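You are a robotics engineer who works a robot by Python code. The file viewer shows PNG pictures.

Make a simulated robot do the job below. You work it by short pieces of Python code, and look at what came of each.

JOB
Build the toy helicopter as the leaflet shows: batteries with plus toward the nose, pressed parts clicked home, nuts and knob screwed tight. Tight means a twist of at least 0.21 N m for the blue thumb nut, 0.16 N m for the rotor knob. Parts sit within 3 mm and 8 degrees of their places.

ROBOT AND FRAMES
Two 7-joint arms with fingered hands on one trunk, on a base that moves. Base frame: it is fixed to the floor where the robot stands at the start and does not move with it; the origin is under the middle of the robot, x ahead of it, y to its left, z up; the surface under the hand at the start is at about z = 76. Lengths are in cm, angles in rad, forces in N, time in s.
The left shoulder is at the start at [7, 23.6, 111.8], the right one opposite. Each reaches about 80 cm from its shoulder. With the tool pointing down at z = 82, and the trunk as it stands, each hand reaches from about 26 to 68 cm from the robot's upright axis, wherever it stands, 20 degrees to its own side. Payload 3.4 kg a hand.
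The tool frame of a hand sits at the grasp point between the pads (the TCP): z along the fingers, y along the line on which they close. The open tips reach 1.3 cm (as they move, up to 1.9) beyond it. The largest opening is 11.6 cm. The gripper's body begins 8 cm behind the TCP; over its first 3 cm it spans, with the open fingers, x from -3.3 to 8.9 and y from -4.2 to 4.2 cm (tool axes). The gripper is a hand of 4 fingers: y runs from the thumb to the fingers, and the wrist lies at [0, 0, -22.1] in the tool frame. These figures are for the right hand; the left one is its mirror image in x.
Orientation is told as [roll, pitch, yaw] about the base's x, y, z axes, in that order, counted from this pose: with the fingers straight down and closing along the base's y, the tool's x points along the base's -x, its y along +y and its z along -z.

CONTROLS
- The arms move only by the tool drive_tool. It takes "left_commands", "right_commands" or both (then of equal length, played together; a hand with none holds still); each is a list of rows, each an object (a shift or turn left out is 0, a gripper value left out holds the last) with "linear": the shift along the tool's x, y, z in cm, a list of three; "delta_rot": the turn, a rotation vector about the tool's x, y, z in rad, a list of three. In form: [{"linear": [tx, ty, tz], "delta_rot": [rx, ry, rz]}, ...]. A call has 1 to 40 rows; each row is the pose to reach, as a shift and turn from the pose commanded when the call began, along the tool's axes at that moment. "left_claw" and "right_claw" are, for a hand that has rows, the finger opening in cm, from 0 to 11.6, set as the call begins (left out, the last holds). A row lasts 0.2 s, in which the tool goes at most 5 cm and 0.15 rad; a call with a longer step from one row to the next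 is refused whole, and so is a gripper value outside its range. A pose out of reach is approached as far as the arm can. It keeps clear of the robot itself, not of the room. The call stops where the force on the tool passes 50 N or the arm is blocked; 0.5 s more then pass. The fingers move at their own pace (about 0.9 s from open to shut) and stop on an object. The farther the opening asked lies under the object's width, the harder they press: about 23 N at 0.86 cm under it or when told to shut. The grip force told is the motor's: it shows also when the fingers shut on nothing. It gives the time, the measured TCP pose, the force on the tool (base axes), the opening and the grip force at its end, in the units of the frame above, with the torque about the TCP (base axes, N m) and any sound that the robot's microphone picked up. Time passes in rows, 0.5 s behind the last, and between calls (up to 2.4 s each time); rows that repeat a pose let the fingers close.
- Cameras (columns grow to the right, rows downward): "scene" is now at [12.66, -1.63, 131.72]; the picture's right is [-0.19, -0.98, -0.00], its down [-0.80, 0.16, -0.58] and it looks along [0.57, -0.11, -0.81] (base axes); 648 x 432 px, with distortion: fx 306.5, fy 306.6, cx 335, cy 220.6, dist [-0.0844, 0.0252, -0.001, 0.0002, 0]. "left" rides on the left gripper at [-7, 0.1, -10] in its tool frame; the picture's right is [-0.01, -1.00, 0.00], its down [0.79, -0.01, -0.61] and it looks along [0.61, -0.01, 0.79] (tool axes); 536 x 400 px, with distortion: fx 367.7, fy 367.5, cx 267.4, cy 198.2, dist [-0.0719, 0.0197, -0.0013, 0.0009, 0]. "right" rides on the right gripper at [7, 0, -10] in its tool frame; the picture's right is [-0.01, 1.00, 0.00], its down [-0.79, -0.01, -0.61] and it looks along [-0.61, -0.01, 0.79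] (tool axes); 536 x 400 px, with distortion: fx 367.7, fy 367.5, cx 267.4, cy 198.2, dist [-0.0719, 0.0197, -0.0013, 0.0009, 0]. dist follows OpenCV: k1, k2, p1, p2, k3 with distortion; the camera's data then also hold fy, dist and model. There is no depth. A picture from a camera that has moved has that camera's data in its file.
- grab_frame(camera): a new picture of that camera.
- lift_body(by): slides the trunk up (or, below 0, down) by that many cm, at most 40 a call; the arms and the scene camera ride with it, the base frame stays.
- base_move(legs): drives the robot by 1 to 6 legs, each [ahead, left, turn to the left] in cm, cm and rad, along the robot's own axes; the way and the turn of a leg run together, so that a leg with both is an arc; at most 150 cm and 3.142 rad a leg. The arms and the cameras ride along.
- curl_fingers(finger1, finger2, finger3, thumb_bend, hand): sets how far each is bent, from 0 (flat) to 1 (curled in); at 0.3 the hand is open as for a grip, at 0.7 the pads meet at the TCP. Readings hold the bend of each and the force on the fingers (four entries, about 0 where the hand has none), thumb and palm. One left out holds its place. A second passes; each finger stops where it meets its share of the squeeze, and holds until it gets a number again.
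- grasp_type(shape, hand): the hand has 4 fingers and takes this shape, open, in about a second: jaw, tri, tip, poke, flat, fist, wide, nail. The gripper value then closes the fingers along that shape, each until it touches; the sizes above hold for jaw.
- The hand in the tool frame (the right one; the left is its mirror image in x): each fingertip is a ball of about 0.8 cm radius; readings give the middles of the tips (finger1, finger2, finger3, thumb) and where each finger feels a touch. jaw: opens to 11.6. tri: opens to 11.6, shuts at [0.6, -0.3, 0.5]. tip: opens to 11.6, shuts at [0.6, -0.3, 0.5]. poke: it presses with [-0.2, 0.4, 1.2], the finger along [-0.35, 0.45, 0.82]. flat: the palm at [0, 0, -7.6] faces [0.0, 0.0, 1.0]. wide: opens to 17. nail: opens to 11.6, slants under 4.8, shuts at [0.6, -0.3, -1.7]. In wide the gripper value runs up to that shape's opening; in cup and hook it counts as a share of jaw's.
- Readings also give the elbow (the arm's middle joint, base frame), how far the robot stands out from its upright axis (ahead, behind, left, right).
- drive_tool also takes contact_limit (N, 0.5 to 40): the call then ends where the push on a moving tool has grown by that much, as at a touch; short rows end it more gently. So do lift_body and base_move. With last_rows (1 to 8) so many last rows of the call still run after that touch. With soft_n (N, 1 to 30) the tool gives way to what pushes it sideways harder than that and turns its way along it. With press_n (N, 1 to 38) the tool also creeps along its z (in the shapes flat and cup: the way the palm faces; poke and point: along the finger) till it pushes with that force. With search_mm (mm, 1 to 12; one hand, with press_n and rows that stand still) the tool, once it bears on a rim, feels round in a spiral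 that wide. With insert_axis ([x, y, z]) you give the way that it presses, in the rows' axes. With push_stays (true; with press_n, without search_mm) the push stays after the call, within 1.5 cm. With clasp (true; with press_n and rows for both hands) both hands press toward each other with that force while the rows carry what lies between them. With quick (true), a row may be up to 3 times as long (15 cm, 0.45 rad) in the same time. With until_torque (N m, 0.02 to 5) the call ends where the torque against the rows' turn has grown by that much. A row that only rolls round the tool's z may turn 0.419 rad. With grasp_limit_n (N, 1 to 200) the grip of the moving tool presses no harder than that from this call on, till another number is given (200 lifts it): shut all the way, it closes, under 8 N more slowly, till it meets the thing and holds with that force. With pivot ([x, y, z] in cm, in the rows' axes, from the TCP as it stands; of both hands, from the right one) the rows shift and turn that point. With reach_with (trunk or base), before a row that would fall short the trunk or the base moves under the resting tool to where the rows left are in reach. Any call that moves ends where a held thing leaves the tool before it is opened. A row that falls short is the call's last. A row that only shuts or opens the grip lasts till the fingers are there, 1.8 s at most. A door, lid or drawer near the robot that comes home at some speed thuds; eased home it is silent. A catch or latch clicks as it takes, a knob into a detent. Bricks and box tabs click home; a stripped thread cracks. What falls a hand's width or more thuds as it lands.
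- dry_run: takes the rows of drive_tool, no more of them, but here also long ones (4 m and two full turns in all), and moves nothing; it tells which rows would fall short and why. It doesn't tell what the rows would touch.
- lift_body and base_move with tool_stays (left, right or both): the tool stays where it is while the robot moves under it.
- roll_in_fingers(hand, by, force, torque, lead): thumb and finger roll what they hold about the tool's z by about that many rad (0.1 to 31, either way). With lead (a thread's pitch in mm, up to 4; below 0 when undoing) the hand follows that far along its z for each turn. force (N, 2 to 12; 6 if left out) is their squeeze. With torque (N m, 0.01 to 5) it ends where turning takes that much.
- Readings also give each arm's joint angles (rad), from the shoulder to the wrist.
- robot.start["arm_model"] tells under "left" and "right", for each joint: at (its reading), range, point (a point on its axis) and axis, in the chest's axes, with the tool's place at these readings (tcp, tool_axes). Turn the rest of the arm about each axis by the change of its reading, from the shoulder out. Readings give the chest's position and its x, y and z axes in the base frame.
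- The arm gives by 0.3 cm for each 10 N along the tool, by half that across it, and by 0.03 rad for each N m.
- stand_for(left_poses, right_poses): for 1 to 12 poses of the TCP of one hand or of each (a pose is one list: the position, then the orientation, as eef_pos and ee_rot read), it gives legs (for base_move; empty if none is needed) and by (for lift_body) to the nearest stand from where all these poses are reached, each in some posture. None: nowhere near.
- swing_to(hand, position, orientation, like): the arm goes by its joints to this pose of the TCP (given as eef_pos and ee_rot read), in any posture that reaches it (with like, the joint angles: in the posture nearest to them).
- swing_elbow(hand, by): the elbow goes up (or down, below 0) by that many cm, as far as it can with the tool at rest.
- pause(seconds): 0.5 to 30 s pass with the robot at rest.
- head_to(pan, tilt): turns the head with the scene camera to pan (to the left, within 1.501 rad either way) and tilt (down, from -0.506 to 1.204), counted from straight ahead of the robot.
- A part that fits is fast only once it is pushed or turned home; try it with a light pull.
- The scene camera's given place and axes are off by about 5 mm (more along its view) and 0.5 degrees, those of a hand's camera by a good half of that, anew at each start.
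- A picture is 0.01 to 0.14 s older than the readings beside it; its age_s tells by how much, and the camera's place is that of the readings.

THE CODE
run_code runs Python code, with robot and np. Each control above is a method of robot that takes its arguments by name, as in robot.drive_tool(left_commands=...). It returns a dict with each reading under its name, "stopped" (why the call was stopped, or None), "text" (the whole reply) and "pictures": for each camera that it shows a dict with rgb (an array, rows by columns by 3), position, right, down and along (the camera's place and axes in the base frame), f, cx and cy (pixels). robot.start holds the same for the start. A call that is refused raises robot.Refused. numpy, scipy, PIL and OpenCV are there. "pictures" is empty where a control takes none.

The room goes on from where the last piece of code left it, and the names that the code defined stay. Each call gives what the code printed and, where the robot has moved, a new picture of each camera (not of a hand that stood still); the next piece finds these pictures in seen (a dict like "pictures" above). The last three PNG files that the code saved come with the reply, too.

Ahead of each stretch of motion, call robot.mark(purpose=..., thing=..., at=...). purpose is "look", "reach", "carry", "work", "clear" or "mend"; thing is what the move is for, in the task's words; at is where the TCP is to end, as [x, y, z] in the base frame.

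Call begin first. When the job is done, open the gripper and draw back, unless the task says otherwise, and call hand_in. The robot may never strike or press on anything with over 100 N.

Request:
begin()

```text
The code runs in /workdir/runs/start0.
time_s: 0.0
left_eef_pos: [49.95, -1.76, 104.89]
left_ee_rot: [0.002, 0.001, 0.0]
left_force: [-0.3, -0.4, -0.1]
left_wrist_torque: [0.01, -0.03, -0.01]
left_gripper_width: 11.61
left_gripper_force: 0.1
left_shape: jaw
left_bend: [0.3, 0.3, 0.3, 0.3]
left_finger forces: [0.1, 0.1, 0.1, 0.0, 0.0, 0.0]
left_fingertips: [[-1.92, 6.56, 0.46], [1.92, 6.63, 0.5], [1.87, -6.57, 0.49], [-1.89, -6.6, 0.4]]
left_joint angles: [1.752, 0.063, -1.316, 1.126, -1.518, 1.887, -0.478]
left_elbow: [33.89, 22.71, 117.46]
right_eef_pos: [33.29, -36.2, 107.33]
right_ee_rot: [0.001, 0.002, -0.001]
right_force: [0.0, -0.1, 0.0]
right_wrist_torque: [-0.01, 0.0, -0.01]
right_gripper_width: 11.58
right_gripper_force: 0.2
right_shape: jaw
right_bend: [0.3, 0.3, 0.3, 0.3]
right_finger forces: [0.0, 0.1, 0.0, 0.1, 0.1, 0.0]
right_fingertips: [[1.85, 6.62, 0.47], [-1.9, 6.62, 0.49], [-1.84, -6.61, 0.44], [1.88, -6.62, 0.4]]
right_joint angles: [0.36, 2.133, -0.007, 2.096, -0.922, 1.62, 2.007]
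right_elbow: [4.4, -47.16, 126.48]
trunk travel left (down, up): [-62.5, 31.5]
robot x, y, heading: [0.14, 0.08, 0.003]
stands out: [59.5, 26.3, 29.5, 54.5]
chest position: [0.32, -0.11, 111.78]
chest axes: [[1.0, 0.0, -0.0023], [0.0, 1.0, 0.0014], [0.0023, -0.0014, 1.0]]
head pan, tilt: [-0.194, 0.946]
at 0 s; pictures: scene, right, left
```

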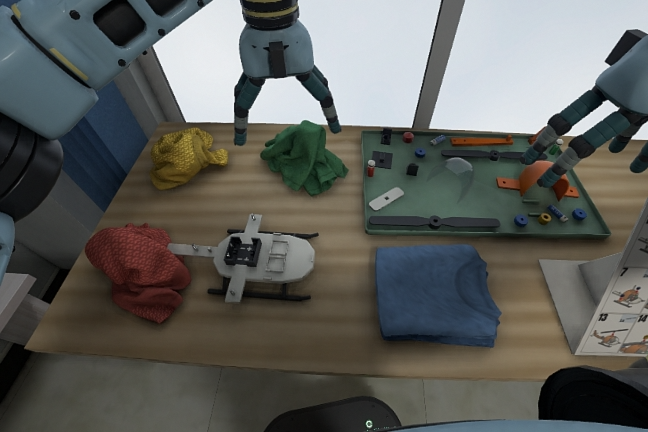

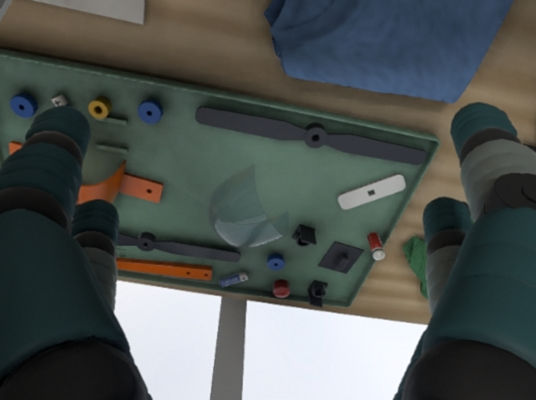

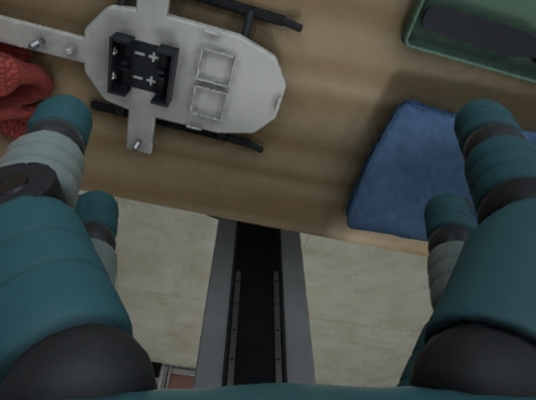

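```python
import numpy as np, cv2, os
from PIL import Image
print(os.getcwd())
s=robot.start
print(s.keys())
for k,v in s['pictures'].items():
    print(k,{a:(b if a!='rgb' else b.shape) for a,b in v.items()})
print(s['arm_model'])
def save(p,name,box=None,sc=2):
    im=p['rgb'] if isinstance(p,dict) else p
    if box: im=im[box[1]:box[3],box[0]:box[2]]
    im=cv2.resize(np.ascontiguousarray(im),None,fx=sc,fy=sc,interpolation=cv2.INTER_CUBIC)
    Image.fromarray(im).save(name)
save(s['pictures']['scene'],'a.png',(340,110,648,260),4)
save(s['pictures']['right'],'b.png',None,2.4)
save(s['pictures']['left'],'c.png',(0,0,330,200),4)
```

```text
/workdir/runs/start0
dict_keys(['stopped', 'text', 'time_s', 'left_eef_pos', 'left_ee_rot', 'left_force', 'left_wrist_torque', 'left_gripper_width', 'left_gripper_force', 'left_shape', 'left_bend', 'left_finger forces', 'left_fingertips', 'left_joint angles', 'left_elbow', 'right_eef_pos', 'right_ee_rot', 'right_force', 'right_wrist_torque', 'right_gripper_width', 'right_gripper_force', 'right_shape', 'right_bend', 'right_finger forces', 'right_fingertips', 'right_joint angles', 'right_elbow', 'trunk travel left (down, up)', 'robot x, y, heading', 'stands out', 'chest position', 'chest axes', 'head pan, tilt', 'pictures', 'arm_model'])
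scene {'position': array([ 12.66,  -1.63, 131.72]), 'right': array([-0.1928, -0.9812, -0.001 ]), 'down': array([-0.7973,  0.1572, -0.5828]), 'along': array([ 0.572 , -0.1116, -0.8126]), 'f': 306.5, 'cx': 335.0, 'cy': 220.6, 'fy': 306.6, 'dist': array([-0.0844,  0.0252, -0.001 ,  0.0002,  0.    ]), 'model': 'radial', 'age_s': 0.042, 'rgb': (432, 648, 3)}
right {'position': array([ 26.32, -36.24, 117.48]), 'right': array([0.0101, 1.    , 0.0017]), 'down': array([ 0.7959, -0.0091,  0.6053]), 'along': array([ 0.6053, -0.0047, -0.796 ]), 'f': 367.7, 'cx': 267.4, 'cy': 198.2, 'fy': 367.5, 'dist': array([-0.0719,  0.0197, -0.0013,  0.0009,  0.    ]), 'model': 'radial', 'age_s': 0.039, 'rgb': (400, 536, 3)}
left {'position': array([ 56.9 ,  -1.75, 114.91]), 'right': array([ 9.4e-03, -1.0e+00, -3.0e-04]), 'down': array([-0.7942, -0.0076,  0.6076]), 'along': array([-0.6075, -0.0055, -0.7942]), 'f': 367.7, 'cx': 267.4, 'cy': 198.2, 'fy': 367.5, 'dist': array([-0.0719,  0.0197, -0.0013,  0.0009,  0.    ]), 'model': 'radial', 'age_s': 0.045, 'rgb': (400, 536, 3)}
{'left': {'at': [1.75266, 0.06353, -1.31668, 1.12504, -1.51791, 1.88583, -0.47787], 'range': [[-1.15192, 2.96706], [-0.40143, 2.56563], [-2.56563, 2.56563], [0.03491, 2.51327], [-2.86234, 2.86234], [-2.00713, 2.00713], [-3.00197, 3.00197]], 'point': [[6.74, 17.08, 0.0], [6.74, 23.77, -0.01], [14.79, 24.29, 1.49], [33.62, 22.74, 5.73], [40.37, 15.91, 8.92], [49.37, -1.5, 15.39], [49.39, -1.51, 9.89]], 'axis': [[0.0, -1.0, 0.0014], [-0.1831, 0.0014, 0.9831], [-0.9811, -0.0637, -0.1827], [0.1929, -0.2523, -0.9482], [-0.436, 0.8437, -0.3132], [0.888, 0.4598, 0.0026], [-0.0039, 0.0019, 1.0]], 'slides': [False, False, False, False, False, False, False], 'tcp': [49.45, -1.55, -6.75], 'tool_axes': [[-1.0, 0.0001, -0.0039], [0.0001,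 1.0, -0.0019], [0.0039, -0.0019, -1.0]]}, 'right': {'at': [0.35971, 2.13244, -0.00785, 2.09649, -0.92171, 1.61914, 2.00643], 'range': [[-1.15192, 2.96706], [-0.40143, 2.56563], [-2.56563, 2.56563], [0.03491, 2.51327], [-2.86234, 2.86234], [-2.00713, 2.00713], [-3.00197, 3.00197]], 'point': [[6.74, -16.76, 0.05], [6.74, -23.45, 0.06], [5.19, -30.39, 4.15], [4.27, -46.59, 14.71], [13.95, -44.6, 16.94], [32.64, -35.91, 17.98], [32.66, -35.92, 12.48]], 'axis': [[0.0, -1.0, 0.0014], [-0.9352, -0.0005, -0.3541], [-0.1886, -0.8457, 0.4992], [-0.2924, 0.5336, 0.7936], [0.9055, 0.4212, 0.0503], [-0.4216, 0.9068, -0.0033], [0.0033, -0.0021, -1.0]], 'slides': [False, False, False, False, False, False, False], 'tcp': [32.71, -35.95, -4.17], 'tool_axes': [[-1.0, 0.0004, -0.0033], [0.0004, 1.0, -0.0021], [0.0033, -0.0021, -1.0]]}}
at 0 s; pictures: a.png, b.png, c.png
```

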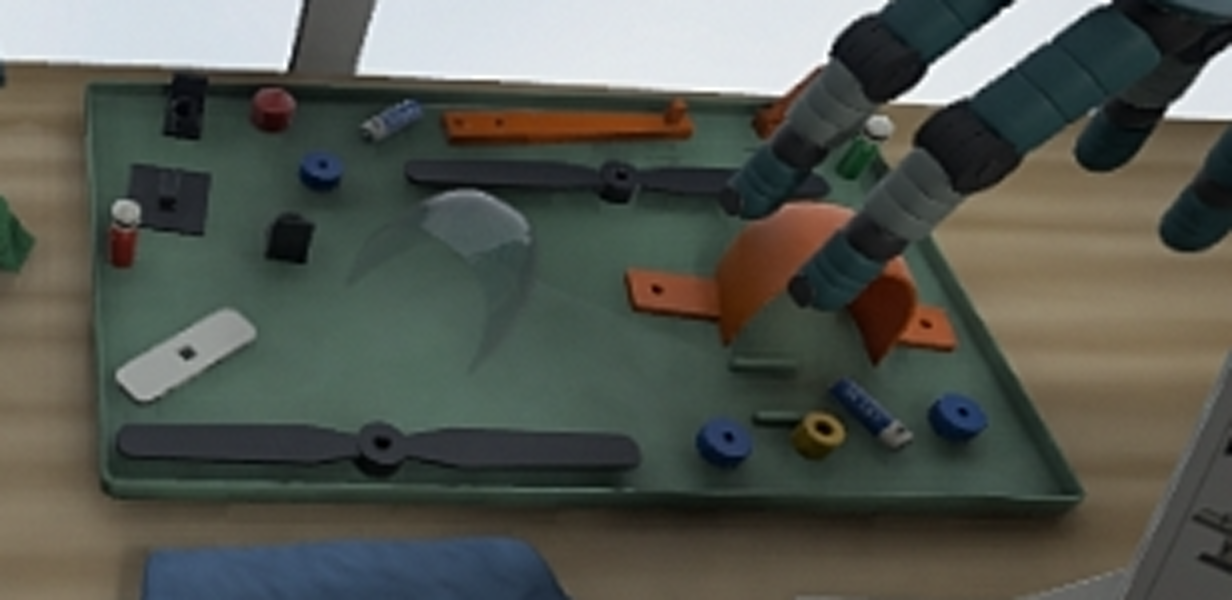

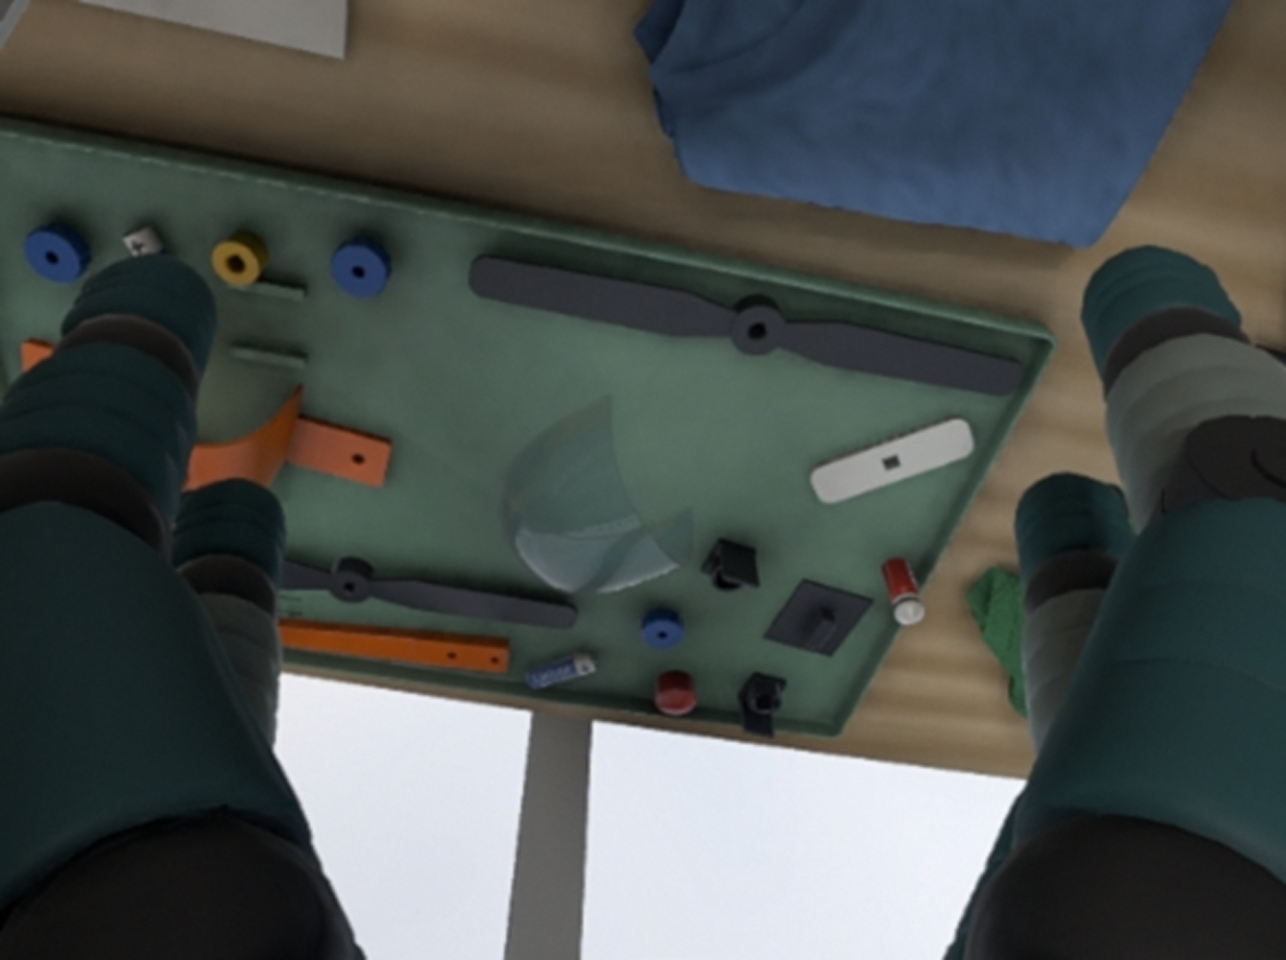

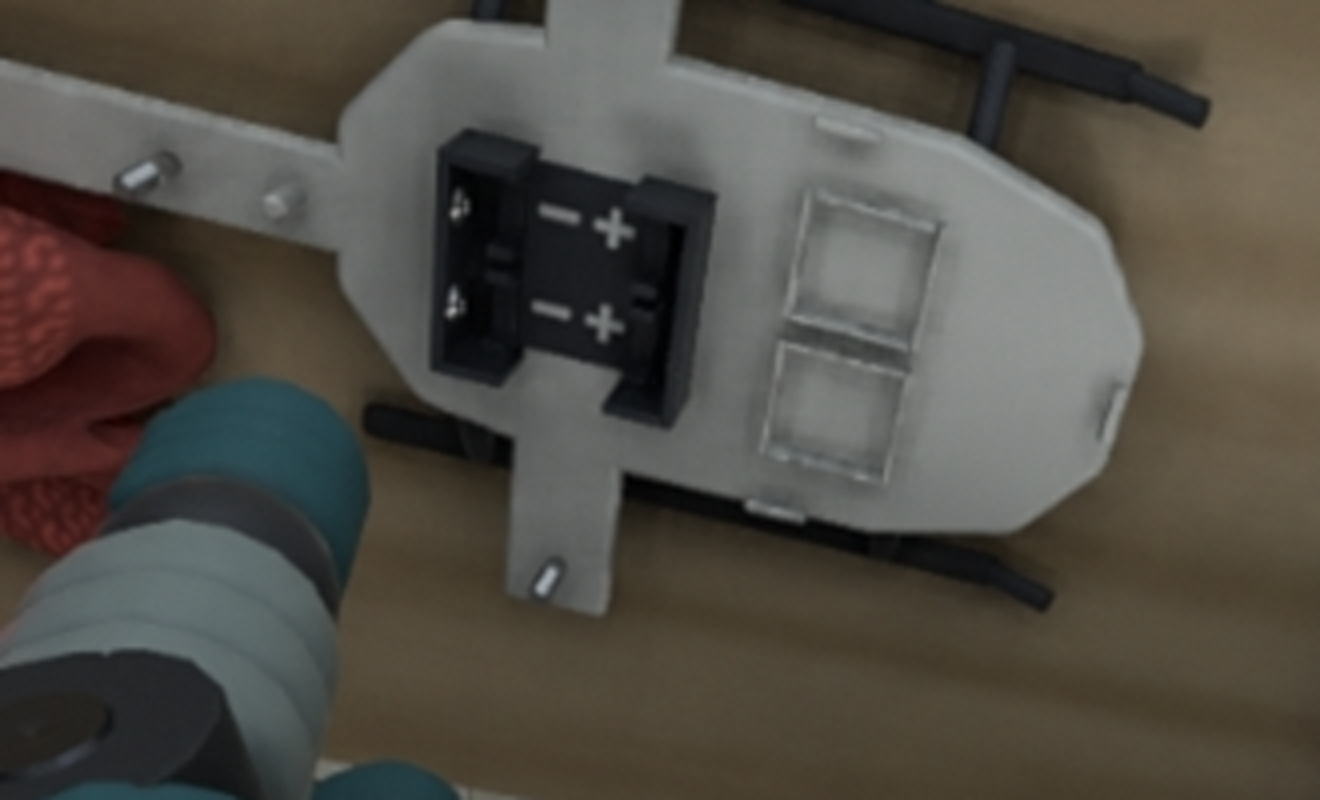

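```python
robot.mark(purpose="look", thing="leaflet", at=[33.3,-36.2,107.3])
r=robot.head_to(pan=-1.05, tilt=0.85)
print(r['text'][:200])
p=r['pictures'].get('scene') or robot.grab_frame(camera='scene')['pictures']['scene']
print({a:b for a,b in p.items() if a!='rgb'})
save(p,'a.png',None,2)
```

```text
time_s: 1.6
left_eef_pos: [49.94, -1.73, 104.87]
left_ee_rot: [0.002, 0.002, 0.0]
left_force: [-0.2, -0.4, 0.3]
left_wrist_torque: [0.03, 0.0, 0.05]
left_gripper_width: 11.61
left_gripper_force: 0.0
l
{'position': array([  9.3 ,  -7.18, 132.47]), 'right': array([-0.8682, -0.4962,  0.0013]), 'down': array([-0.3742,  0.6531, -0.6583]), 'along': array([ 0.3258, -0.5721, -0.7527]), 'f': 306.5, 'cx': 335.0, 'cy': 220.6, 'fy': 306.6, 'dist': array([-0.0844,  0.0252, -0.001 ,  0.0002,  0.    ]), 'model': 'radial', 'age_s': 0.038}
at 2 s; pictures: scene, a.png
```

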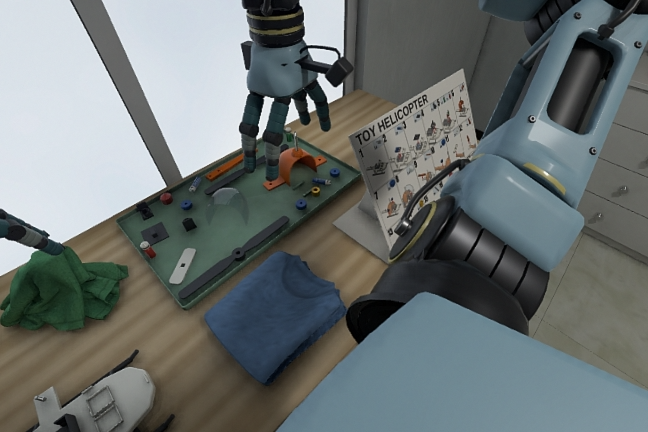

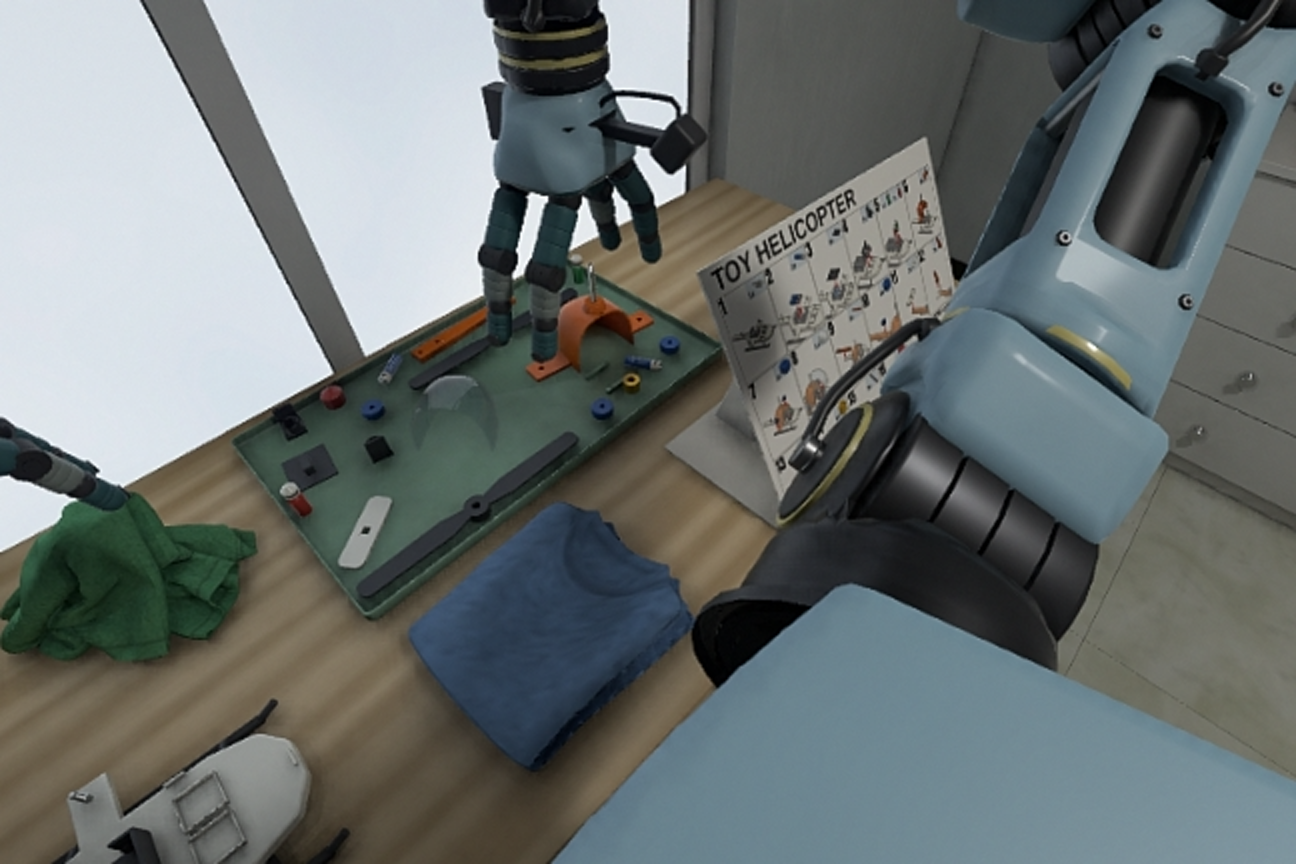

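```python
from scipy.spatial.transform import Rotation as Rot
np.set_printoptions(precision=3,suppress=True,linewidth=160)
def K_(p): return np.array([[p['f'],0,p['cx']],[0,p['fy'],p['cy']],[0,0,1.]])
def Rc(p):
    M=np.stack([p['right'],p['down'],p['along']],1); u,_,vt=np.linalg.svd(M); return u@vt
def ray(p,u,v):
    n=cv2.undistortPointsIter(np.array([[[u,v]]],float),K_(p),np.array(p['dist']),None,None,(3,50,1e-10))[0,0]
    d=Rc(p)@np.array([n[0],n[1],1.]); return np.array(p['position'],float),d/np.linalg.norm(d)
def onz(p,u,v,z):
    o,d=ray(p,u,v); return o+d*(z-o[2])/d[2]
def proj(p,X):
    X=np.atleast_2d(np.array(X,float)); c=(X-p['position'])@Rc(p)
    uv=cv2.projectPoints(c.reshape(-1,1,3),np.zeros(3),np.zeros(3),K_(p),np.array(p['dist']))[0].reshape(-1,2)
    return uv if len(uv)>1 else uv[0]
def tri(*obs):
    A=np.zeros((3,3));b=np.zeros(3);rs=[]
    for p,u,v in obs:
        o,d=ray(p,u,v);M=np.eye(3)-np.outer(d,d);A+=M;b+=M@o;rs.append((o,M))
    X=np.linalg.solve(A,b); return X,[round(float(np.linalg.norm(M@(X-o))),2) for o,M in rs]
S0=s['pictures']['scene'];R0=s['pictures']['right'];L0=s['pictures']['left'];S1=p
for n,uv in dict(tfl=(26,350),tfr=(540,380),tbl=(160,122),tbr=(640,140),tray_fl=(366,234),tray_fr=(610,236),tray_bl=(362,132),stand=(540,260),stand2=(574,353),heli_nose=(316,257),bat=(243,251)).items():
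    print(n,onz(S0,*uv,76))
print('leaflet tl',)
print(onz(S1,333,223,76),onz(S1,390,264,76))
print(tri((S0,540,260),(S1,333,223),(R0,144,23)))
print(tri((S0,434,221),(S1,238,254),(R0,315.5,137)))
print(tri((S0,386,198),(S1,182.5,265.5),(R0,371,192.5)))
print(tri((S0,254.5,217),(S1,37,398),(L0,137,145)))
for z in (90,95,100,105): print(z,onz(S1,349,135,z),onz(S1,462,69,z))
```

```text
tfl [34.293 51.345 76.   ]
tfr [ 12.562 -36.9    76.   ]
tbl [98.3   35.817 76.   ]
tbr [  63.182 -104.28    76.   ]
tray_fl [ 47.067 -15.194  76.   ]
tray_fr [ 35.456 -69.87   76.   ]
tray_bl [ 80.827 -22.799  76.   ]
stand [ 33.392 -49.839  76.   ]
stand2 [ 15.106 -45.448  76.   ]
heli_nose [43.566 -3.648 76.   ]
bat [47.894 11.251 76.   ]
leaflet tl
[ 33.78  -49.183  76.   ] [ 17.046 -45.128  76.   ]
(array([ 33.871, -49.428,  76.034]), [0.61, 0.22, 0.59])
(array([ 47.311, -30.489,  76.83 ]), [0.43, 0.27, 0.43])
(array([ 56.218, -22.072,  76.357]), [0.47, 0.29, 0.44])
(array([44.177,  6.028, 92.022]), [0.52, 0.83, 1.31])
90 [ 38.548 -65.395  90.   ] [  24.125 -121.126   90.   ]
95 [ 35.104 -58.541  95.   ] [  22.38  -107.711   95.   ]
100 [ 31.661 -51.688 100.   ] [ 20.634 -94.296 100.   ]
105 [ 28.218 -44.834 105.   ] [ 18.889 -80.881 105.   ]
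at 2 s; pictures: none, as the robot has not moved
```

```python
ims=[robot.grab_frame(camera='scene')['pictures']['scene']['rgb'].astype(float) for i in range(6)]
av=np.mean(ims,0).astype(np.uint8)
save(av,'a.png',(340,60,490,270),6)
save(av,'b.png',(110,110,370,320),5)
```

```text
at 2 s; pictures: a.png, b.png
```

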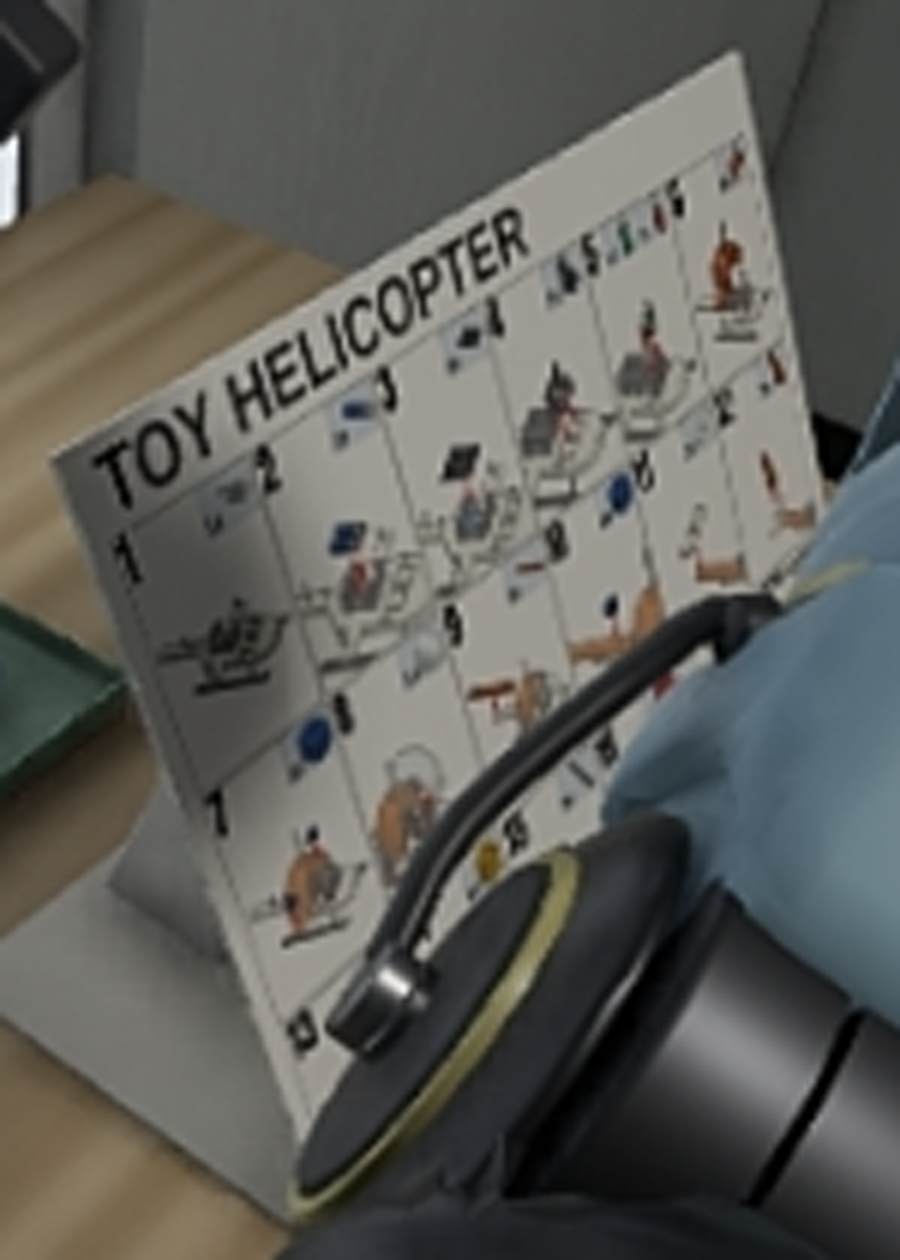

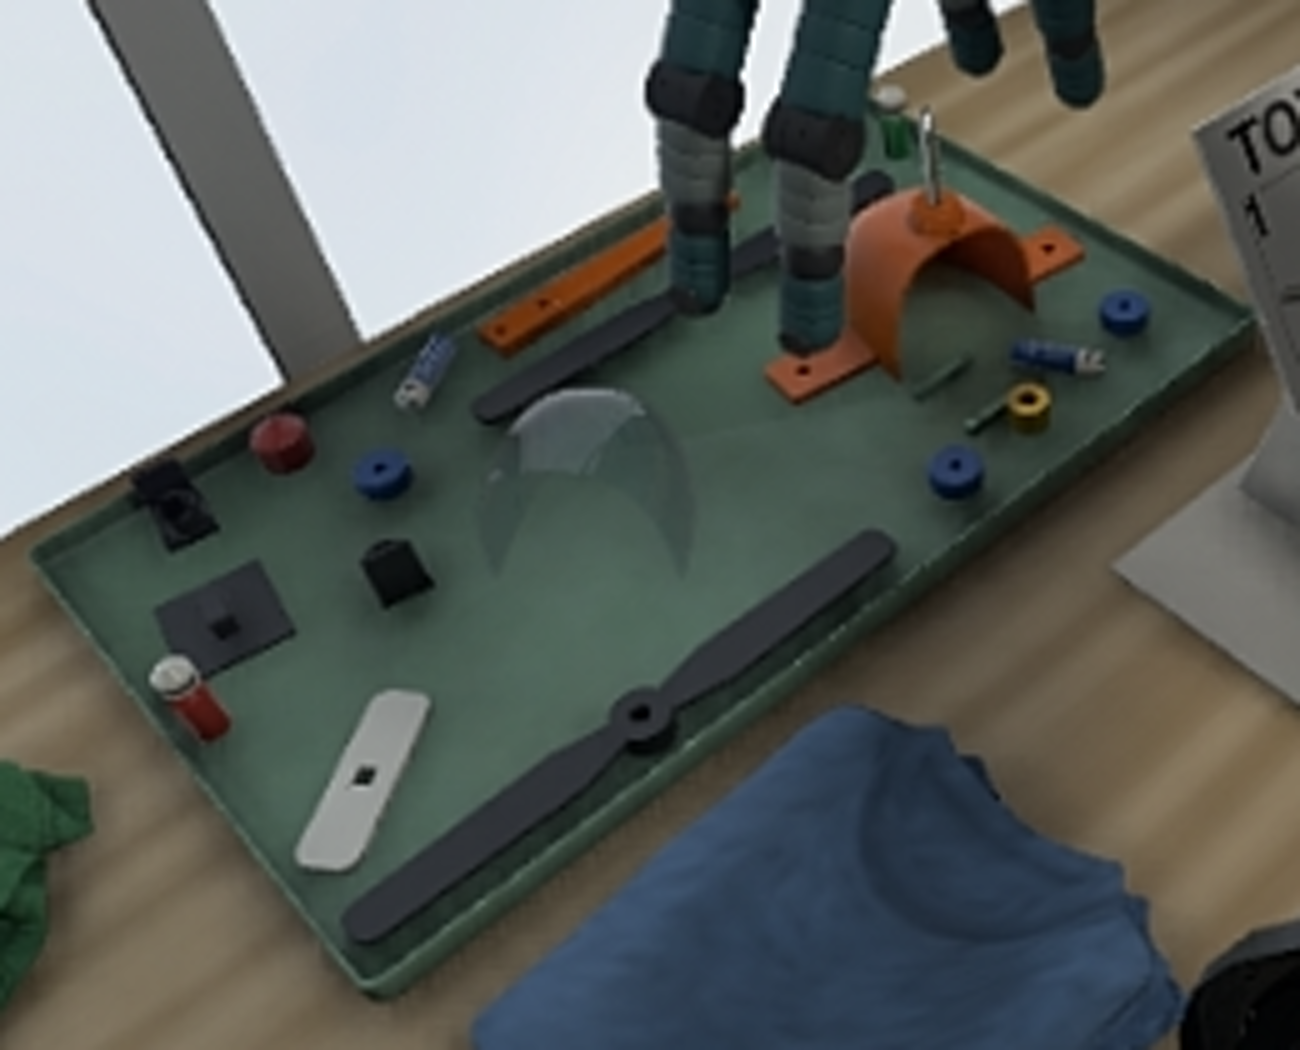

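```python
from scipy.spatial.transform import Slerp
from scipy.interpolate import CubicSpline
RB=np.diag([-1.,1,-1])
def Rof(rpy): return Rot.from_euler('xyz',rpy).as_matrix()@RB
def rpyof(R): return Rot.from_matrix(R@RB).as_euler('xyz')
def Ry_(yaw,pitch=0,roll=0): return Rof([roll,pitch,yaw])
st={'r':r}
def upd(r):
    st['r']=r; return r
def pose(h):
    r=st['r']; return np.array(r[h+'_eef_pos'],float),Rof(r[h+'_ee_rot'])
def rows_from(p0,R0,poses):
    return [dict(linear=[float(x) for x in R0.T@(np.array(p)-p0)],delta_rot=[float(x) for x in Rot.from_matrix(R0.T@R).as_rotvec()]) for p,R in poses]
def path(p0,R0,wps,v=3.5,w=0.12,blend=3.0,n=None,ease=True):
    # wps: list of (pos,R); rounded corners, eased ends
    P=[np.array(p0,float)]+[np.array(a,float) for a,b in wps]; RR=[R0]+[b for a,b in wps]
    T=[0]
    for i in range(1,len(P)):
        d=np.linalg.norm(P[i]-P[i-1])/v; a=Rot.from_matrix(RR[i-1].T@RR[i]).magnitude()/w
        T.append(T[-1]+max(d,a,1e-3))
    T=np.array(T); N=400; t=np.linspace(0,T[-1],N)
    X=np.stack([np.interp(t,T,[q[k] for q in P]) for k in range(3)],1)
    sl=Slerp(T,Rot.from_matrix(RR))
    if len(P)>2 and blend>0:
        hw=max(1,int(blend/v/T[-1]*N/2)); Xs=X.copy()
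        for i in range(N):
            k=min(hw,i,N-1-i); Xs[i]=X[i-k:i+k+1].mean(0)
        X=Xs
    tot=T[-1]
    if n is None: n=int(np.ceil(tot+(1.5 if ease and tot>1.5 else 0)))
    n=max(n,1)
    wts=np.ones(n)
    if ease and n>=4: wts[0]=0.55;wts[-1]=0.35;wts[-2]=0.75
    u=np.cumsum(wts)/wts.sum()*tot; u[-1]=tot
    return [(np.array([np.interp(x,t,X[:,k]) for k in range(3)]),sl(min(x,tot)).as_matrix()) for x in u]
def show(r,h=None):
    for hh in ([h] if h else ['left','right']):
        print(hh,'pos',r[hh+'_eef_pos'],'rot',r[hh+'_ee_rot'],'F',r[hh+'_force'],'T',r[hh+'_wrist_torque'],'w',r[hh+'_gripper_width'],'gf',r[hh+'_gripper_force'])
    std=('time_s','left_','right_','trunk','robot x','stands','chest','head pan')
    ex=[l for l in r['text'].split('\n') if not l.startswith(std)]
    print('  t',r['time_s'],'stopped:',r['stopped'],ex)
def go(h,wps,claw=None,v=3.5,w=0.12,blend=3.0,hold=0,dry=False,quiet=False,n=None,ease=True,**kw):
    p0,R0=pose(h); ps=path(p0,R0,wps,v,w,blend,n,ease); ps=ps+[ps[-1]]*hold
    rows=rows_from(p0,R0,ps)
    a={h+'_commands':rows}
    if dry:
        if len(rows)>40: a={h+'_commands':rows[::-1][::int(np.ceil(len(rows)/40))][::-1]}
        d=robot.dry_run(**a); print(len(rows),d['text']); return d
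    if claw is not None: a[h+'_claw']=claw
    r=upd(robot.drive_tool(**a,**kw))
    if not quiet: show(r,h)
    return r
CAMR=np.array([7,0,-10.])
Rl=Ry_(-0.252,-0.455)
cen=np.array([18.4,-66.4,89.3]);nrm=np.array([-0.866,0.223,0.448])
tcpL=cen+nrm*29-Rl@CAMR; print(tcpL)
wp=[([14,-42,109],Ry_(-0.1,-0.15)),([4,-54,103],Ry_(-0.2,-0.35)),(tcpL,Rl)]
d=go('right',wp,dry=True)
```

```text
[  3.631 -62.597  96.386]
16 right hand would fall short: row 8, 9, 10, 11, 12, 13, 14, 15, 16 (row 8: joint 2, 6 at its end (1 is at the shoulder); short by 2.8 cm and 0.035 rad; another posture of the arm reaches the last pose; with reach_with the robot looks for a place from which the rows are in reach)
right fingertips at the last pose, as now bent (base frame): [[3.6, -55.9, 95.2], [6.9, -56.7, 96.9], [3.6, -69.5, 97.0], [0.3, -68.6, 95.3]]
at 2 s; pictures: scene
```

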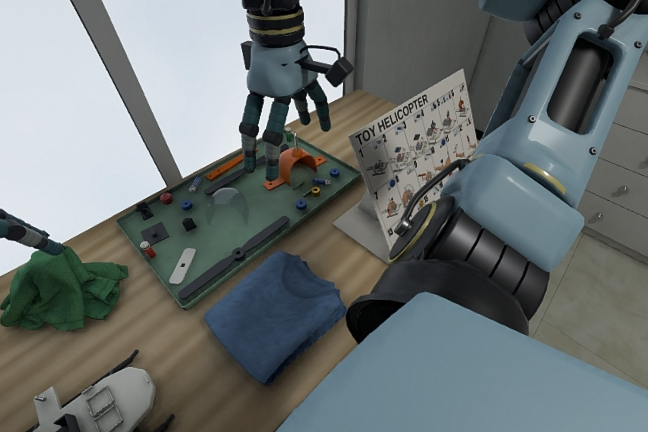

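```python
AM=s['arm_model']
def chest(r=None):
    r=r or st['r']; return np.array(r['chest position'],float),np.array(r['chest axes'],float).T
def fk(h,q,ch=None,full=False):
    m=AM[h]; R=np.eye(3);t=np.zeros(3);pts=[];axs=[]
    for i in range(7):
        a=np.array(m['axis'][i]);a=a/np.linalg.norm(a);pt=np.array(m['point'][i])
        pts.append(R@pt+t);axs.append(R@a)
        Ri=Rot.from_rotvec(a*(q[i]-m['at'][i])).as_matrix()
        t=R@(pt-Ri@pt)+t;R=R@Ri
    p=R@np.array(m['tcp'])+t;Rt=R@np.array(m['tool_axes']).T
    c,C=ch or chest()
    if full: return c+C@p,C@Rt,np.array([c+C@x for x in pts]),np.array([C@x for x in axs])
    return c+C@p,C@Rt
def ik(h,p,R,q0,ch=None,it=60,mid=0.02):
    q=np.array(q0,float);rg=np.array(AM[h]['range']);m=rg.mean(1);hw=(rg[:,1]-rg[:,0])/2
    for k in range(it):
        pp,RR,pts,axs=fk(h,q,ch,True)
        e=np.r_[(np.array(p)-pp)/30,Rot.from_matrix(R@RR.T).as_rotvec()]
        J=np.vstack([np.cross(axs,pp-pts).T/30,axs.T])
        Ji=J.T@np.linalg.inv(J@J.T+1e-3*np.eye(6))
        dq=Ji@e
        if k<it-8: dq=dq-(np.eye(7)-np.linalg.pinv(J)@J)@(mid*((q-m)/hw)**5*5)
        dq*=min(1,0.3/max(1e-9,np.abs(dq).max()))
        q=np.clip(q+dq,rg[:,0]+0.02,rg[:,1]-0.02)
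    pp,RR=fk(h,q,ch)
    return q,np.linalg.norm(pp-p),Rot.from_matrix(R@RR.T).magnitude(),np.minimum(q-rg[:,0],rg[:,1]-q).min()
def Q(h): return np.array(st['r'][h+'_joint angles'])
print(fk('right',Q('right')))
cR=np.stack([[-0.01,1,0],[-0.79,-0.01,-0.61],[-0.61,-0.01,0.79]],1)
for roll in (-1.2,-0.9,-0.6,-0.3,0,0.3,0.6,0.9,1.2,1.57):
    Rr=Rot.from_rotvec(-nrm*roll).as_matrix()@Rl
    t=cen+nrm*29-Rr@CAMR
    q,e1,e2,mg=ik('right',t,Rr,Q('right'),it=150)
    print(roll,t,q,round(e1,2),round(e2,3),round(mg,2),fk('right',q,None,True)[2][3])
print(onz(S0,335,396,20),onz(S0,335,396,30))
```

```text
(array([ 33.054, -36.018, 107.502]), array([[-1.   , -0.001, -0.001],
       [-0.001,  1.   , -0.   ],
       [ 0.001, -0.   , -1.   ]]))
-1.2 [  3.653 -63.08   96.668] [ 2.947  2.546 -1.091  2.493 -2.286  1.901 -0.54 ] 18.96 0.509 0.02 [  1.661 -41.021  91.24 ]
-0.9 [  3.615 -62.994  96.553] [ 2.947  2.546 -1.101  2.4   -2.349  1.987 -0.22 ] 15.15 0.409 0.02 [  1.687 -41.031  91.243]
-0.6 [  3.599 -62.878  96.463] [ 2.777  2.546 -1.115  2.254 -2.202  1.987  0.197] 13.35 0.371 0.02 [ -1.671 -41.047  92.443]
-0.3 [  3.604 -62.741  96.405] [ 2.519  2.546 -1.156  2.085 -1.983  1.987  0.573] 10.92 0.284 0.02 [ -6.213 -41.088  95.27 ]
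0 [  3.631 -62.597  96.386] [ 2.33   2.546 -1.187  1.894 -1.78   1.987  0.846] 8.14 0.198 0.02 [ -9.012 -41.117  98.017]
0.3 [  3.677 -62.457  96.406] [ 2.172  2.546 -1.228  1.699 -1.573  1.987  1.055] 5.62 0.131 0.02 [-10.895 -41.152 100.635]
0.6 [  3.739 -62.335  96.463] [ 0.658  2.546 -1.907  1.499  0.061  1.311  0.396] 2.04 0.051 0.02 [ -6.605 -41.163 127.903]
0.9 [  3.809 -62.241  96.554] [ 0.683  2.459 -2.012  1.322  0.204  1.526  0.543] 0.0 0.0 0.11 [ -6.247 -42.837 126.197]
1.2 [  3.884 -62.184  96.669] [ 0.98   2.436 -2.032  1.172  0.087  1.678  0.889] 0.0 0.0 0.13 [ -9.551 -43.258 121.397]
1.57 [  3.97  -62.172  96.829] [ 1.286  2.446 -2.054  1.047  0.03   1.806  1.284] 0.0 0.0 0.12 [-11.899 -43.04  115.955]
[22.598 -3.465 20.   ] [21.708 -3.301 30.   ]
at 2 s; pictures: none, as the robot has not moved
```

```python
def lookR(dirv,roll=0):
    d=np.array(dirv,float);d/=np.linalg.norm(d)
    yaw=np.arctan2(d[1],d[0]);dn=np.arcsin(-d[2])
    R=Ry_(yaw,-(np.arctan2(0.79,0.61)-dn))
    return Rot.from_rotvec(d*roll).as_matrix()@R
for cam in ([-6.7,-60,102.3],[-4,-56,106],[-2,-58,110],[-4,-52,104]):
  for roll in (0,0.5,1.0):
    cam=np.array(cam,float);R=lookR(cen-cam,roll);t=cam-R@CAMR
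    sl=Slerp([0,1],Rot.from_matrix([pose('right')[1],R]))
    wp=[([12,-43,108],sl(0.6).as_matrix()),(t,R)]
    p0,R0_=pose('right');rows=rows_from(p0,R0_,path(p0,R0_,wp))
    print(cam,roll,t,rpyof(R),robot.dry_run(right_commands=rows)['text'].split('\n')[0][:200])
```

```text
[ -6.7 -60.  102.3] 0 [  3.612 -62.629  96.32 ] [-0.    -0.448 -0.25 ] right hand would fall short: row 7, 8, 9, 10, 11, 12, 13, 14, 15 (row 7: joint 2, 6 at its end (1 is at the shoulder); short by 1.5 cm and 0.017 rad; another posture of the arm reaches the last pose; 
[ -6.7 -60.  102.3] 0.5 [  3.71  -62.372  96.383] [ 0.474 -0.354 -0.666] right hand would fall short: row 7, 8, 9, 10, 11, 12, 13, 14, 15 (row 7: joint 2, 6 at its end (1 is at the shoulder); short by 1.6 cm and 0.035 rad; another posture of the arm reaches the last pose; 
[ -6.7 -60.  102.3] 1.0 [  3.845 -62.193  96.555] [ 0.858 -0.108 -0.984] right hand would fall short: row 7, 8, 9, 10, 11, 12, 13, 14, 15 (row 7: joint 2, 6 at its end (1 is at the shoulder); short by 1.8 cm and 0.07 rad; another posture of the arm reaches the last pose; w
[ -4. -56. 106.] 0 [  4.871 -60.119  98.697] [ 0.    -0.319 -0.435] right hand would fall short: row 7, 8, 9, 10, 11, 12, 13, 14 (row 7: joint 2, 6 at its end (1 is at the shoulder); short by 1.0 cm and 0.017 rad; another posture of the arm reaches the last pose; with
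[ -4. -56. 106.] 0.5 [  5.022 -59.887  98.755] [ 0.421 -0.235 -0.836] right hand would fall short: row 7, 8, 9, 10, 11, 12, 13, 14 (row 7: joint 2, 6 at its end (1 is at the shoulder); short by 1.2 cm and 0.035 rad; another posture of the arm reaches the last pose; with
[ -4. -56. 106.] 1.0 [  5.207 -59.745  98.914] [ 0.771 -0.012 -1.164] right hand would fall short: row 8, 9, 10, 11, 12, 13, 14, 15 (row 8: joint 2, 6 at its end (1 is at the shoulder); short by 2.3 cm and 0.087 rad; another posture of the arm reaches the last pose; wit
[ -2. -58. 110.] 0 [  5.861 -61.237 101.24 ] [ 0.    -0.16  -0.391] right hand would fall short: row 7, 8, 9, 10, 11, 12, 13, 14 (row 7: joint 2, 6 at its end (1 is at the shoulder); short by 0.4 cm and 0.0 rad; another posture of the arm reaches the last pose; with r
[ -2. -58. 110.] 0.5 [  6.009 -61.002 101.291] [ 0.359 -0.088 -0.781] right hand would fall short: row 7, 8, 9, 10, 11, 12, 13, 14 (row 7: joint 2, 6 at its end (1 is at the shoulder); short by 0.6 cm and 0.017 rad; another posture of the arm reaches the last pose; with
[ -2. -58. 110.] 1.0 [  6.21  -60.861 101.432] [ 0.665  0.107 -1.125] right hand would fall short: row 7, 8, 9, 10, 11, 12, 13, 14 (row 7: joint 2, 6 at its end (1 is at the shoulder); short by 0.7 cm and 0.017 rad; another posture of the arm reaches the last pose; with
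[ -4. -52. 104.] 0 [  4.747 -57.623  97.607] [-0.    -0.409 -0.571] right hand would fall short: row 7, 8, 9, 10, 11, 12, 13, 14 (row 7: joint 2, 4, 6 at its end (1 is at the shoulder); short by 0.6 cm and 0.017 rad; another posture of the arm reaches the last pose; w
[ -4. -52. 104.] 0.5 [  4.924 -57.411  97.669] [ 0.458 -0.318 -0.982] right hand would fall short: row 7, 8, 9, 10, 11, 12, 13, 14 (row 7: joint 2, 6 at its end (1 is at the shoulder); short by 1.0 cm and 0.035 rad; another posture of the arm reaches the last pose; with
[ -4. -52. 104.] 1.0 [  5.114 -57.288  97.837] [ 0.832 -0.079 -1.303] right hand would fall short: row 8, 9, 10, 11, 12, 13, 14, 15 (row 8: joint 2, 6 at its end (1 is at the shoulder); short by 1.5 cm and 0.052 rad; another posture of the arm reaches the last pose; wit
at 2 s; pictures: scene
```

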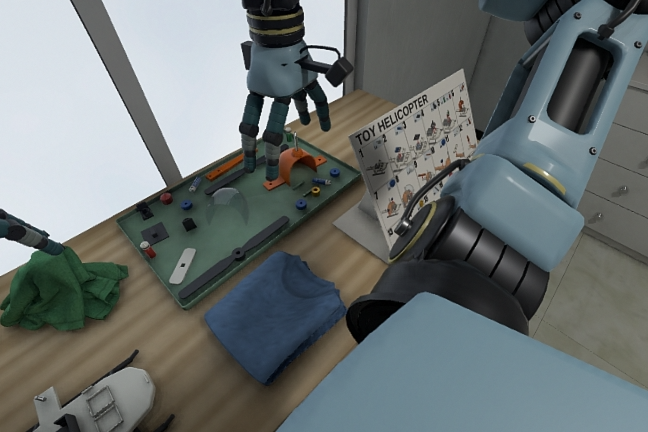

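```python
rng=np.random.default_rng(0)
def multi(h,p,R,ch=None,n=14):
    rg=np.array(AM[h]['range']);out=[]
    for i in range(n):
        q0=rg[:,0]+(0.15+0.7*rng.random(7))*(rg[:,1]-rg[:,0])
        q,e1,e2,mg=ik(h,p,R,q0,ch,it=70)
        if e1<0.2 and e2<0.01: out.append((round(mg,2),q,fk(h,q,ch,True)[2][3]))
    return sorted(out,key=lambda x:-x[0])
def follow(h,poses,q0,ch=None):
    q=np.array(q0);res=[]
    for p,R in poses:
        q,e1,e2,mg=ik(h,p,R,q,ch,it=20);res.append((e1,e2,mg))
    return q,np.array(res)
for o in multi('right',tcpL,Rl)[:6]: print(o)
c,C=chest()
for dz in (10,15,20,25):
    ch=(c+[0,0,dz],C)
    p0,R0_=pose('right')
    ps=path(p0+[0,0,dz],R0_,[([8,-50,110],Ry_(-0.2,-0.3)),(tcpL,Rl)])
    q,res=follow('right',ps,Q('right'),ch);print(dz,q,res[:,0].max(),res[:,2].min())
```

```text
(np.float64(0.13), array([-1.02 ,  0.371,  1.899,  1.865, -1.633,  1.863,  0.854]), array([-14.303, -36.008,  99.754]))
(np.float64(0.13), array([-1.009,  0.375,  1.902,  1.865, -1.641,  1.873,  0.854]), array([-14.144, -36.088,  99.558]))
(np.float64(0.13), array([-1.02 ,  0.371,  1.899,  1.865, -1.632,  1.863,  0.854]), array([-14.307, -36.006,  99.759]))
(np.float64(0.13), array([-1.002,  0.377,  1.904,  1.865,  1.495, -1.879, -2.288]), array([-14.03 , -36.149,  99.423]))
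(np.float64(0.12), array([-0.99 ,  0.381,  1.907,  1.865,  1.486, -1.89 , -2.289]), array([-13.846, -36.24 ,  99.206]))
10 [ 2.667  2.546 -1.282  1.995 -2.097  1.987  0.618] 17.469374600664175 0.020000000000000018
15 [ 2.833  2.546 -1.275  2.056 -2.258  1.987  0.47 ] 23.896287868281416 0.020000000000000018
20 [ 1.121  2.52  -2.198  1.734 -0.415  0.486  0.063] 26.22958710581939 0.020000000000000018
25 [ 1.094  2.305 -2.379  1.626  0.153  0.414 -0.416] 13.71029842848668 0.020000000000000018
at 2 s; pictures: none, as the robot has not moved
```

```python
def Rz(a): return Rot.from_euler('z',a).as_matrix()
c,C=chest()
for a in (-0.25,-0.35,-0.45,-0.6):
    ch=(Rz(a)@c,Rz(a)@C)
    p0,R0_=pose('right');p0=Rz(a)@p0;R0_=Rz(a)@R0_
    ps=path(p0,R0_,[([5,-57,105],Ry_(-0.3,-0.3)),(tcpL,Rl)])
    q,res=follow('right',ps,Q('right'),ch);print(a,p0,q,res[:,0].max(),res[:,2].min())
print(onz(S1,560,255,0),onz(S1,640,265,0))
```

```text
-0.25 [ 23.34  -43.311 107.35 ] [ 1.666  2.546 -1.436  1.981 -1.324  1.39   0.998] 0.31675401972374806 0.020000000000000018
-0.35 [ 18.9   -45.425 107.35 ] [ 1.493  2.415 -1.409  1.997 -1.245  1.251  1.035] 2.8030438127152556e-14 0.14993697368538594
-0.45 [ 14.27  -47.085 107.35 ] [ 1.299  2.272 -1.314  1.995 -1.179  1.137  1.066] 2.4501492788668817e-14 0.2820388869679875
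-0.6 [  7.074 -48.688 107.35 ] [ 0.935  2.069 -1.021  1.957 -1.113  1.026  1.109] 2.1972320632906738e-14 0.4138974147085226
[ -51.9   -146.994    0.   ] [ -92.317 -161.912    0.   ]
at 2 s; pictures: none, as the robot has not moved
```

```python
def grab(cam,n=4):
    ps=[robot.grab_frame(camera=cam)['pictures'][cam] for i in range(n)]
    p=dict(ps[-1]);p['rgb']=np.mean([x['rgb'].astype(float) for x in ps],0).round().astype(np.uint8)
    if cam!='scene': p['tool']=pose(cam)
    return p
R0=grab('right',6);L0=grab('left',6);S1=grab('scene',6)
robot.mark(purpose="look", thing="leaflet", at=[float(x) for x in tcpL])
r=upd(robot.base_move(legs=[[0,0,-0.45]]));show(r);print(r['robot x, y, heading'],r['chest position'])
d=go('right',[([5,-57,105],Ry_(-0.3,-0.3)),(tcpL,Rl)],dry=True)
```

```text
left pos [44.13, -23.5, 104.83] rot [0.003, 0.002, -0.452] F [0.2, 0.5, 0.6] T [0.04, 0.01, 0.01] w 11.61 gf 0.2
right pos [14.06, -47.09, 107.41] rot [0.001, 0.002, -0.454] F [-0.6, 0.4, 0.5] T [0.01, 0.02, 0.0] w 11.58 gf 0.0
  t 3.4 stopped: None []
[0.07, 0.4, -0.451] [0.29, -0.14, 111.87]
9 every row is in reach
right fingertips at the last pose, as now bent (base frame): [[3.7, -55.8, 95.1], [7.0, -56.6, 96.8], [3.7, -69.4, 96.8], [0.4, -68.5, 95.1]]
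at 3 s; pictures: scene, right, left
```

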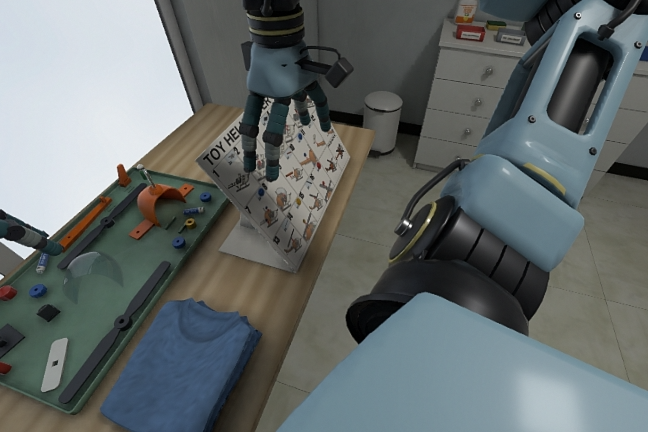

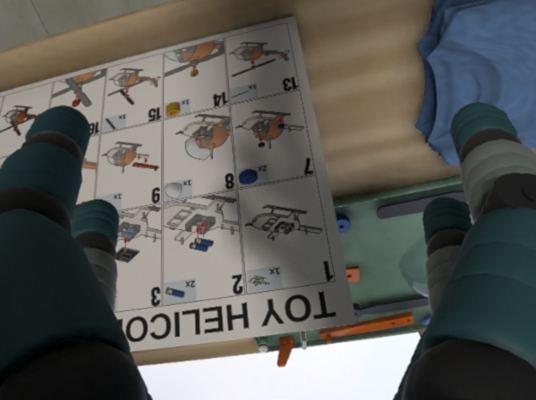

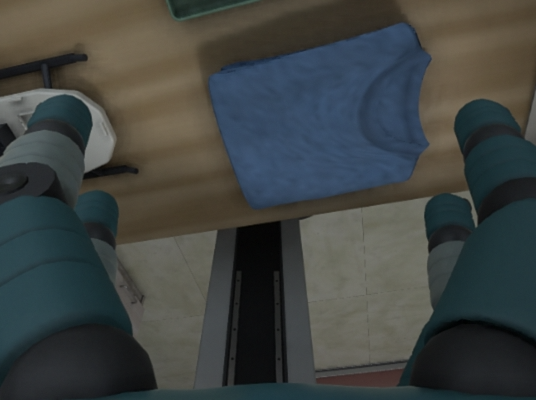

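```python
R1=grab('right',8);S2=grab('scene',6)
print(tri((R1,294,16),(S2,297,272)),tri((R1,357,323),(S2,197,160),(S1,349,135)),tri((S2,349,156)) if 0 else '')
BL=tri((R1,294,16),(S2,297,272))[0];TL=tri((R1,357,323),(S2,197,160),(S1,349,135))[0]
ex=np.array([-0.24,-0.971,0]);ey=(BL-TL);print(np.linalg.norm(ey));ey/=np.linalg.norm(ey)
def rect(p,O,ex,ey,x0,x1,y0,y1,ppc):
    xs=np.arange(x0,x1,1/ppc);ys=np.arange(y0,y1,1/ppc)
    X,Y=np.meshgrid(xs,ys);P=np.array(O)+X[...,None]*ex+Y[...,None]*ey
    c=(P.reshape(-1,3)-p['position'])@Rc(p);x=c[:,0]/c[:,2];y=c[:,1]/c[:,2]
    k1,k2,p1,p2,_=p['dist'];r2=x*x+y*y;f=1+k1*r2+k2*r2*r2
    u=(x*f+2*p1*x*y+p2*(r2+2*x*x))*p['f']+p['cx'];v=(y*f+p1*(r2+2*y*y)+2*p2*x*y)*p['fy']+p['cy']
    return cv2.remap(p['rgb'],u.reshape(X.shape).astype(np.float32),v.reshape(X.shape).astype(np.float32),cv2.INTER_CUBIC)
def enh(im,g=1.0,sh=1.0,sg=3):
    f=im.astype(float);f=f+sh*(f-cv2.GaussianBlur(f,(0,0),sg));f=np.clip(f,0,None)
    f=f/np.percentile(f,99.5);return (np.clip(f,0,1)**g*255).astype(np.uint8)
Image.fromarray(enh(rect(R1,TL,ex,ey,0,22,3,30,50),0.8,0.8,4)).save('a.png')
```

```text
(array([ 15.72 , -44.777,  75.858]), [0.12, 0.12]) (array([ 29.884, -48.069, 102.645]), [0.12, 0.11, 0.04]) 
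30.479844906143637
at 3 s; pictures: a.png
```

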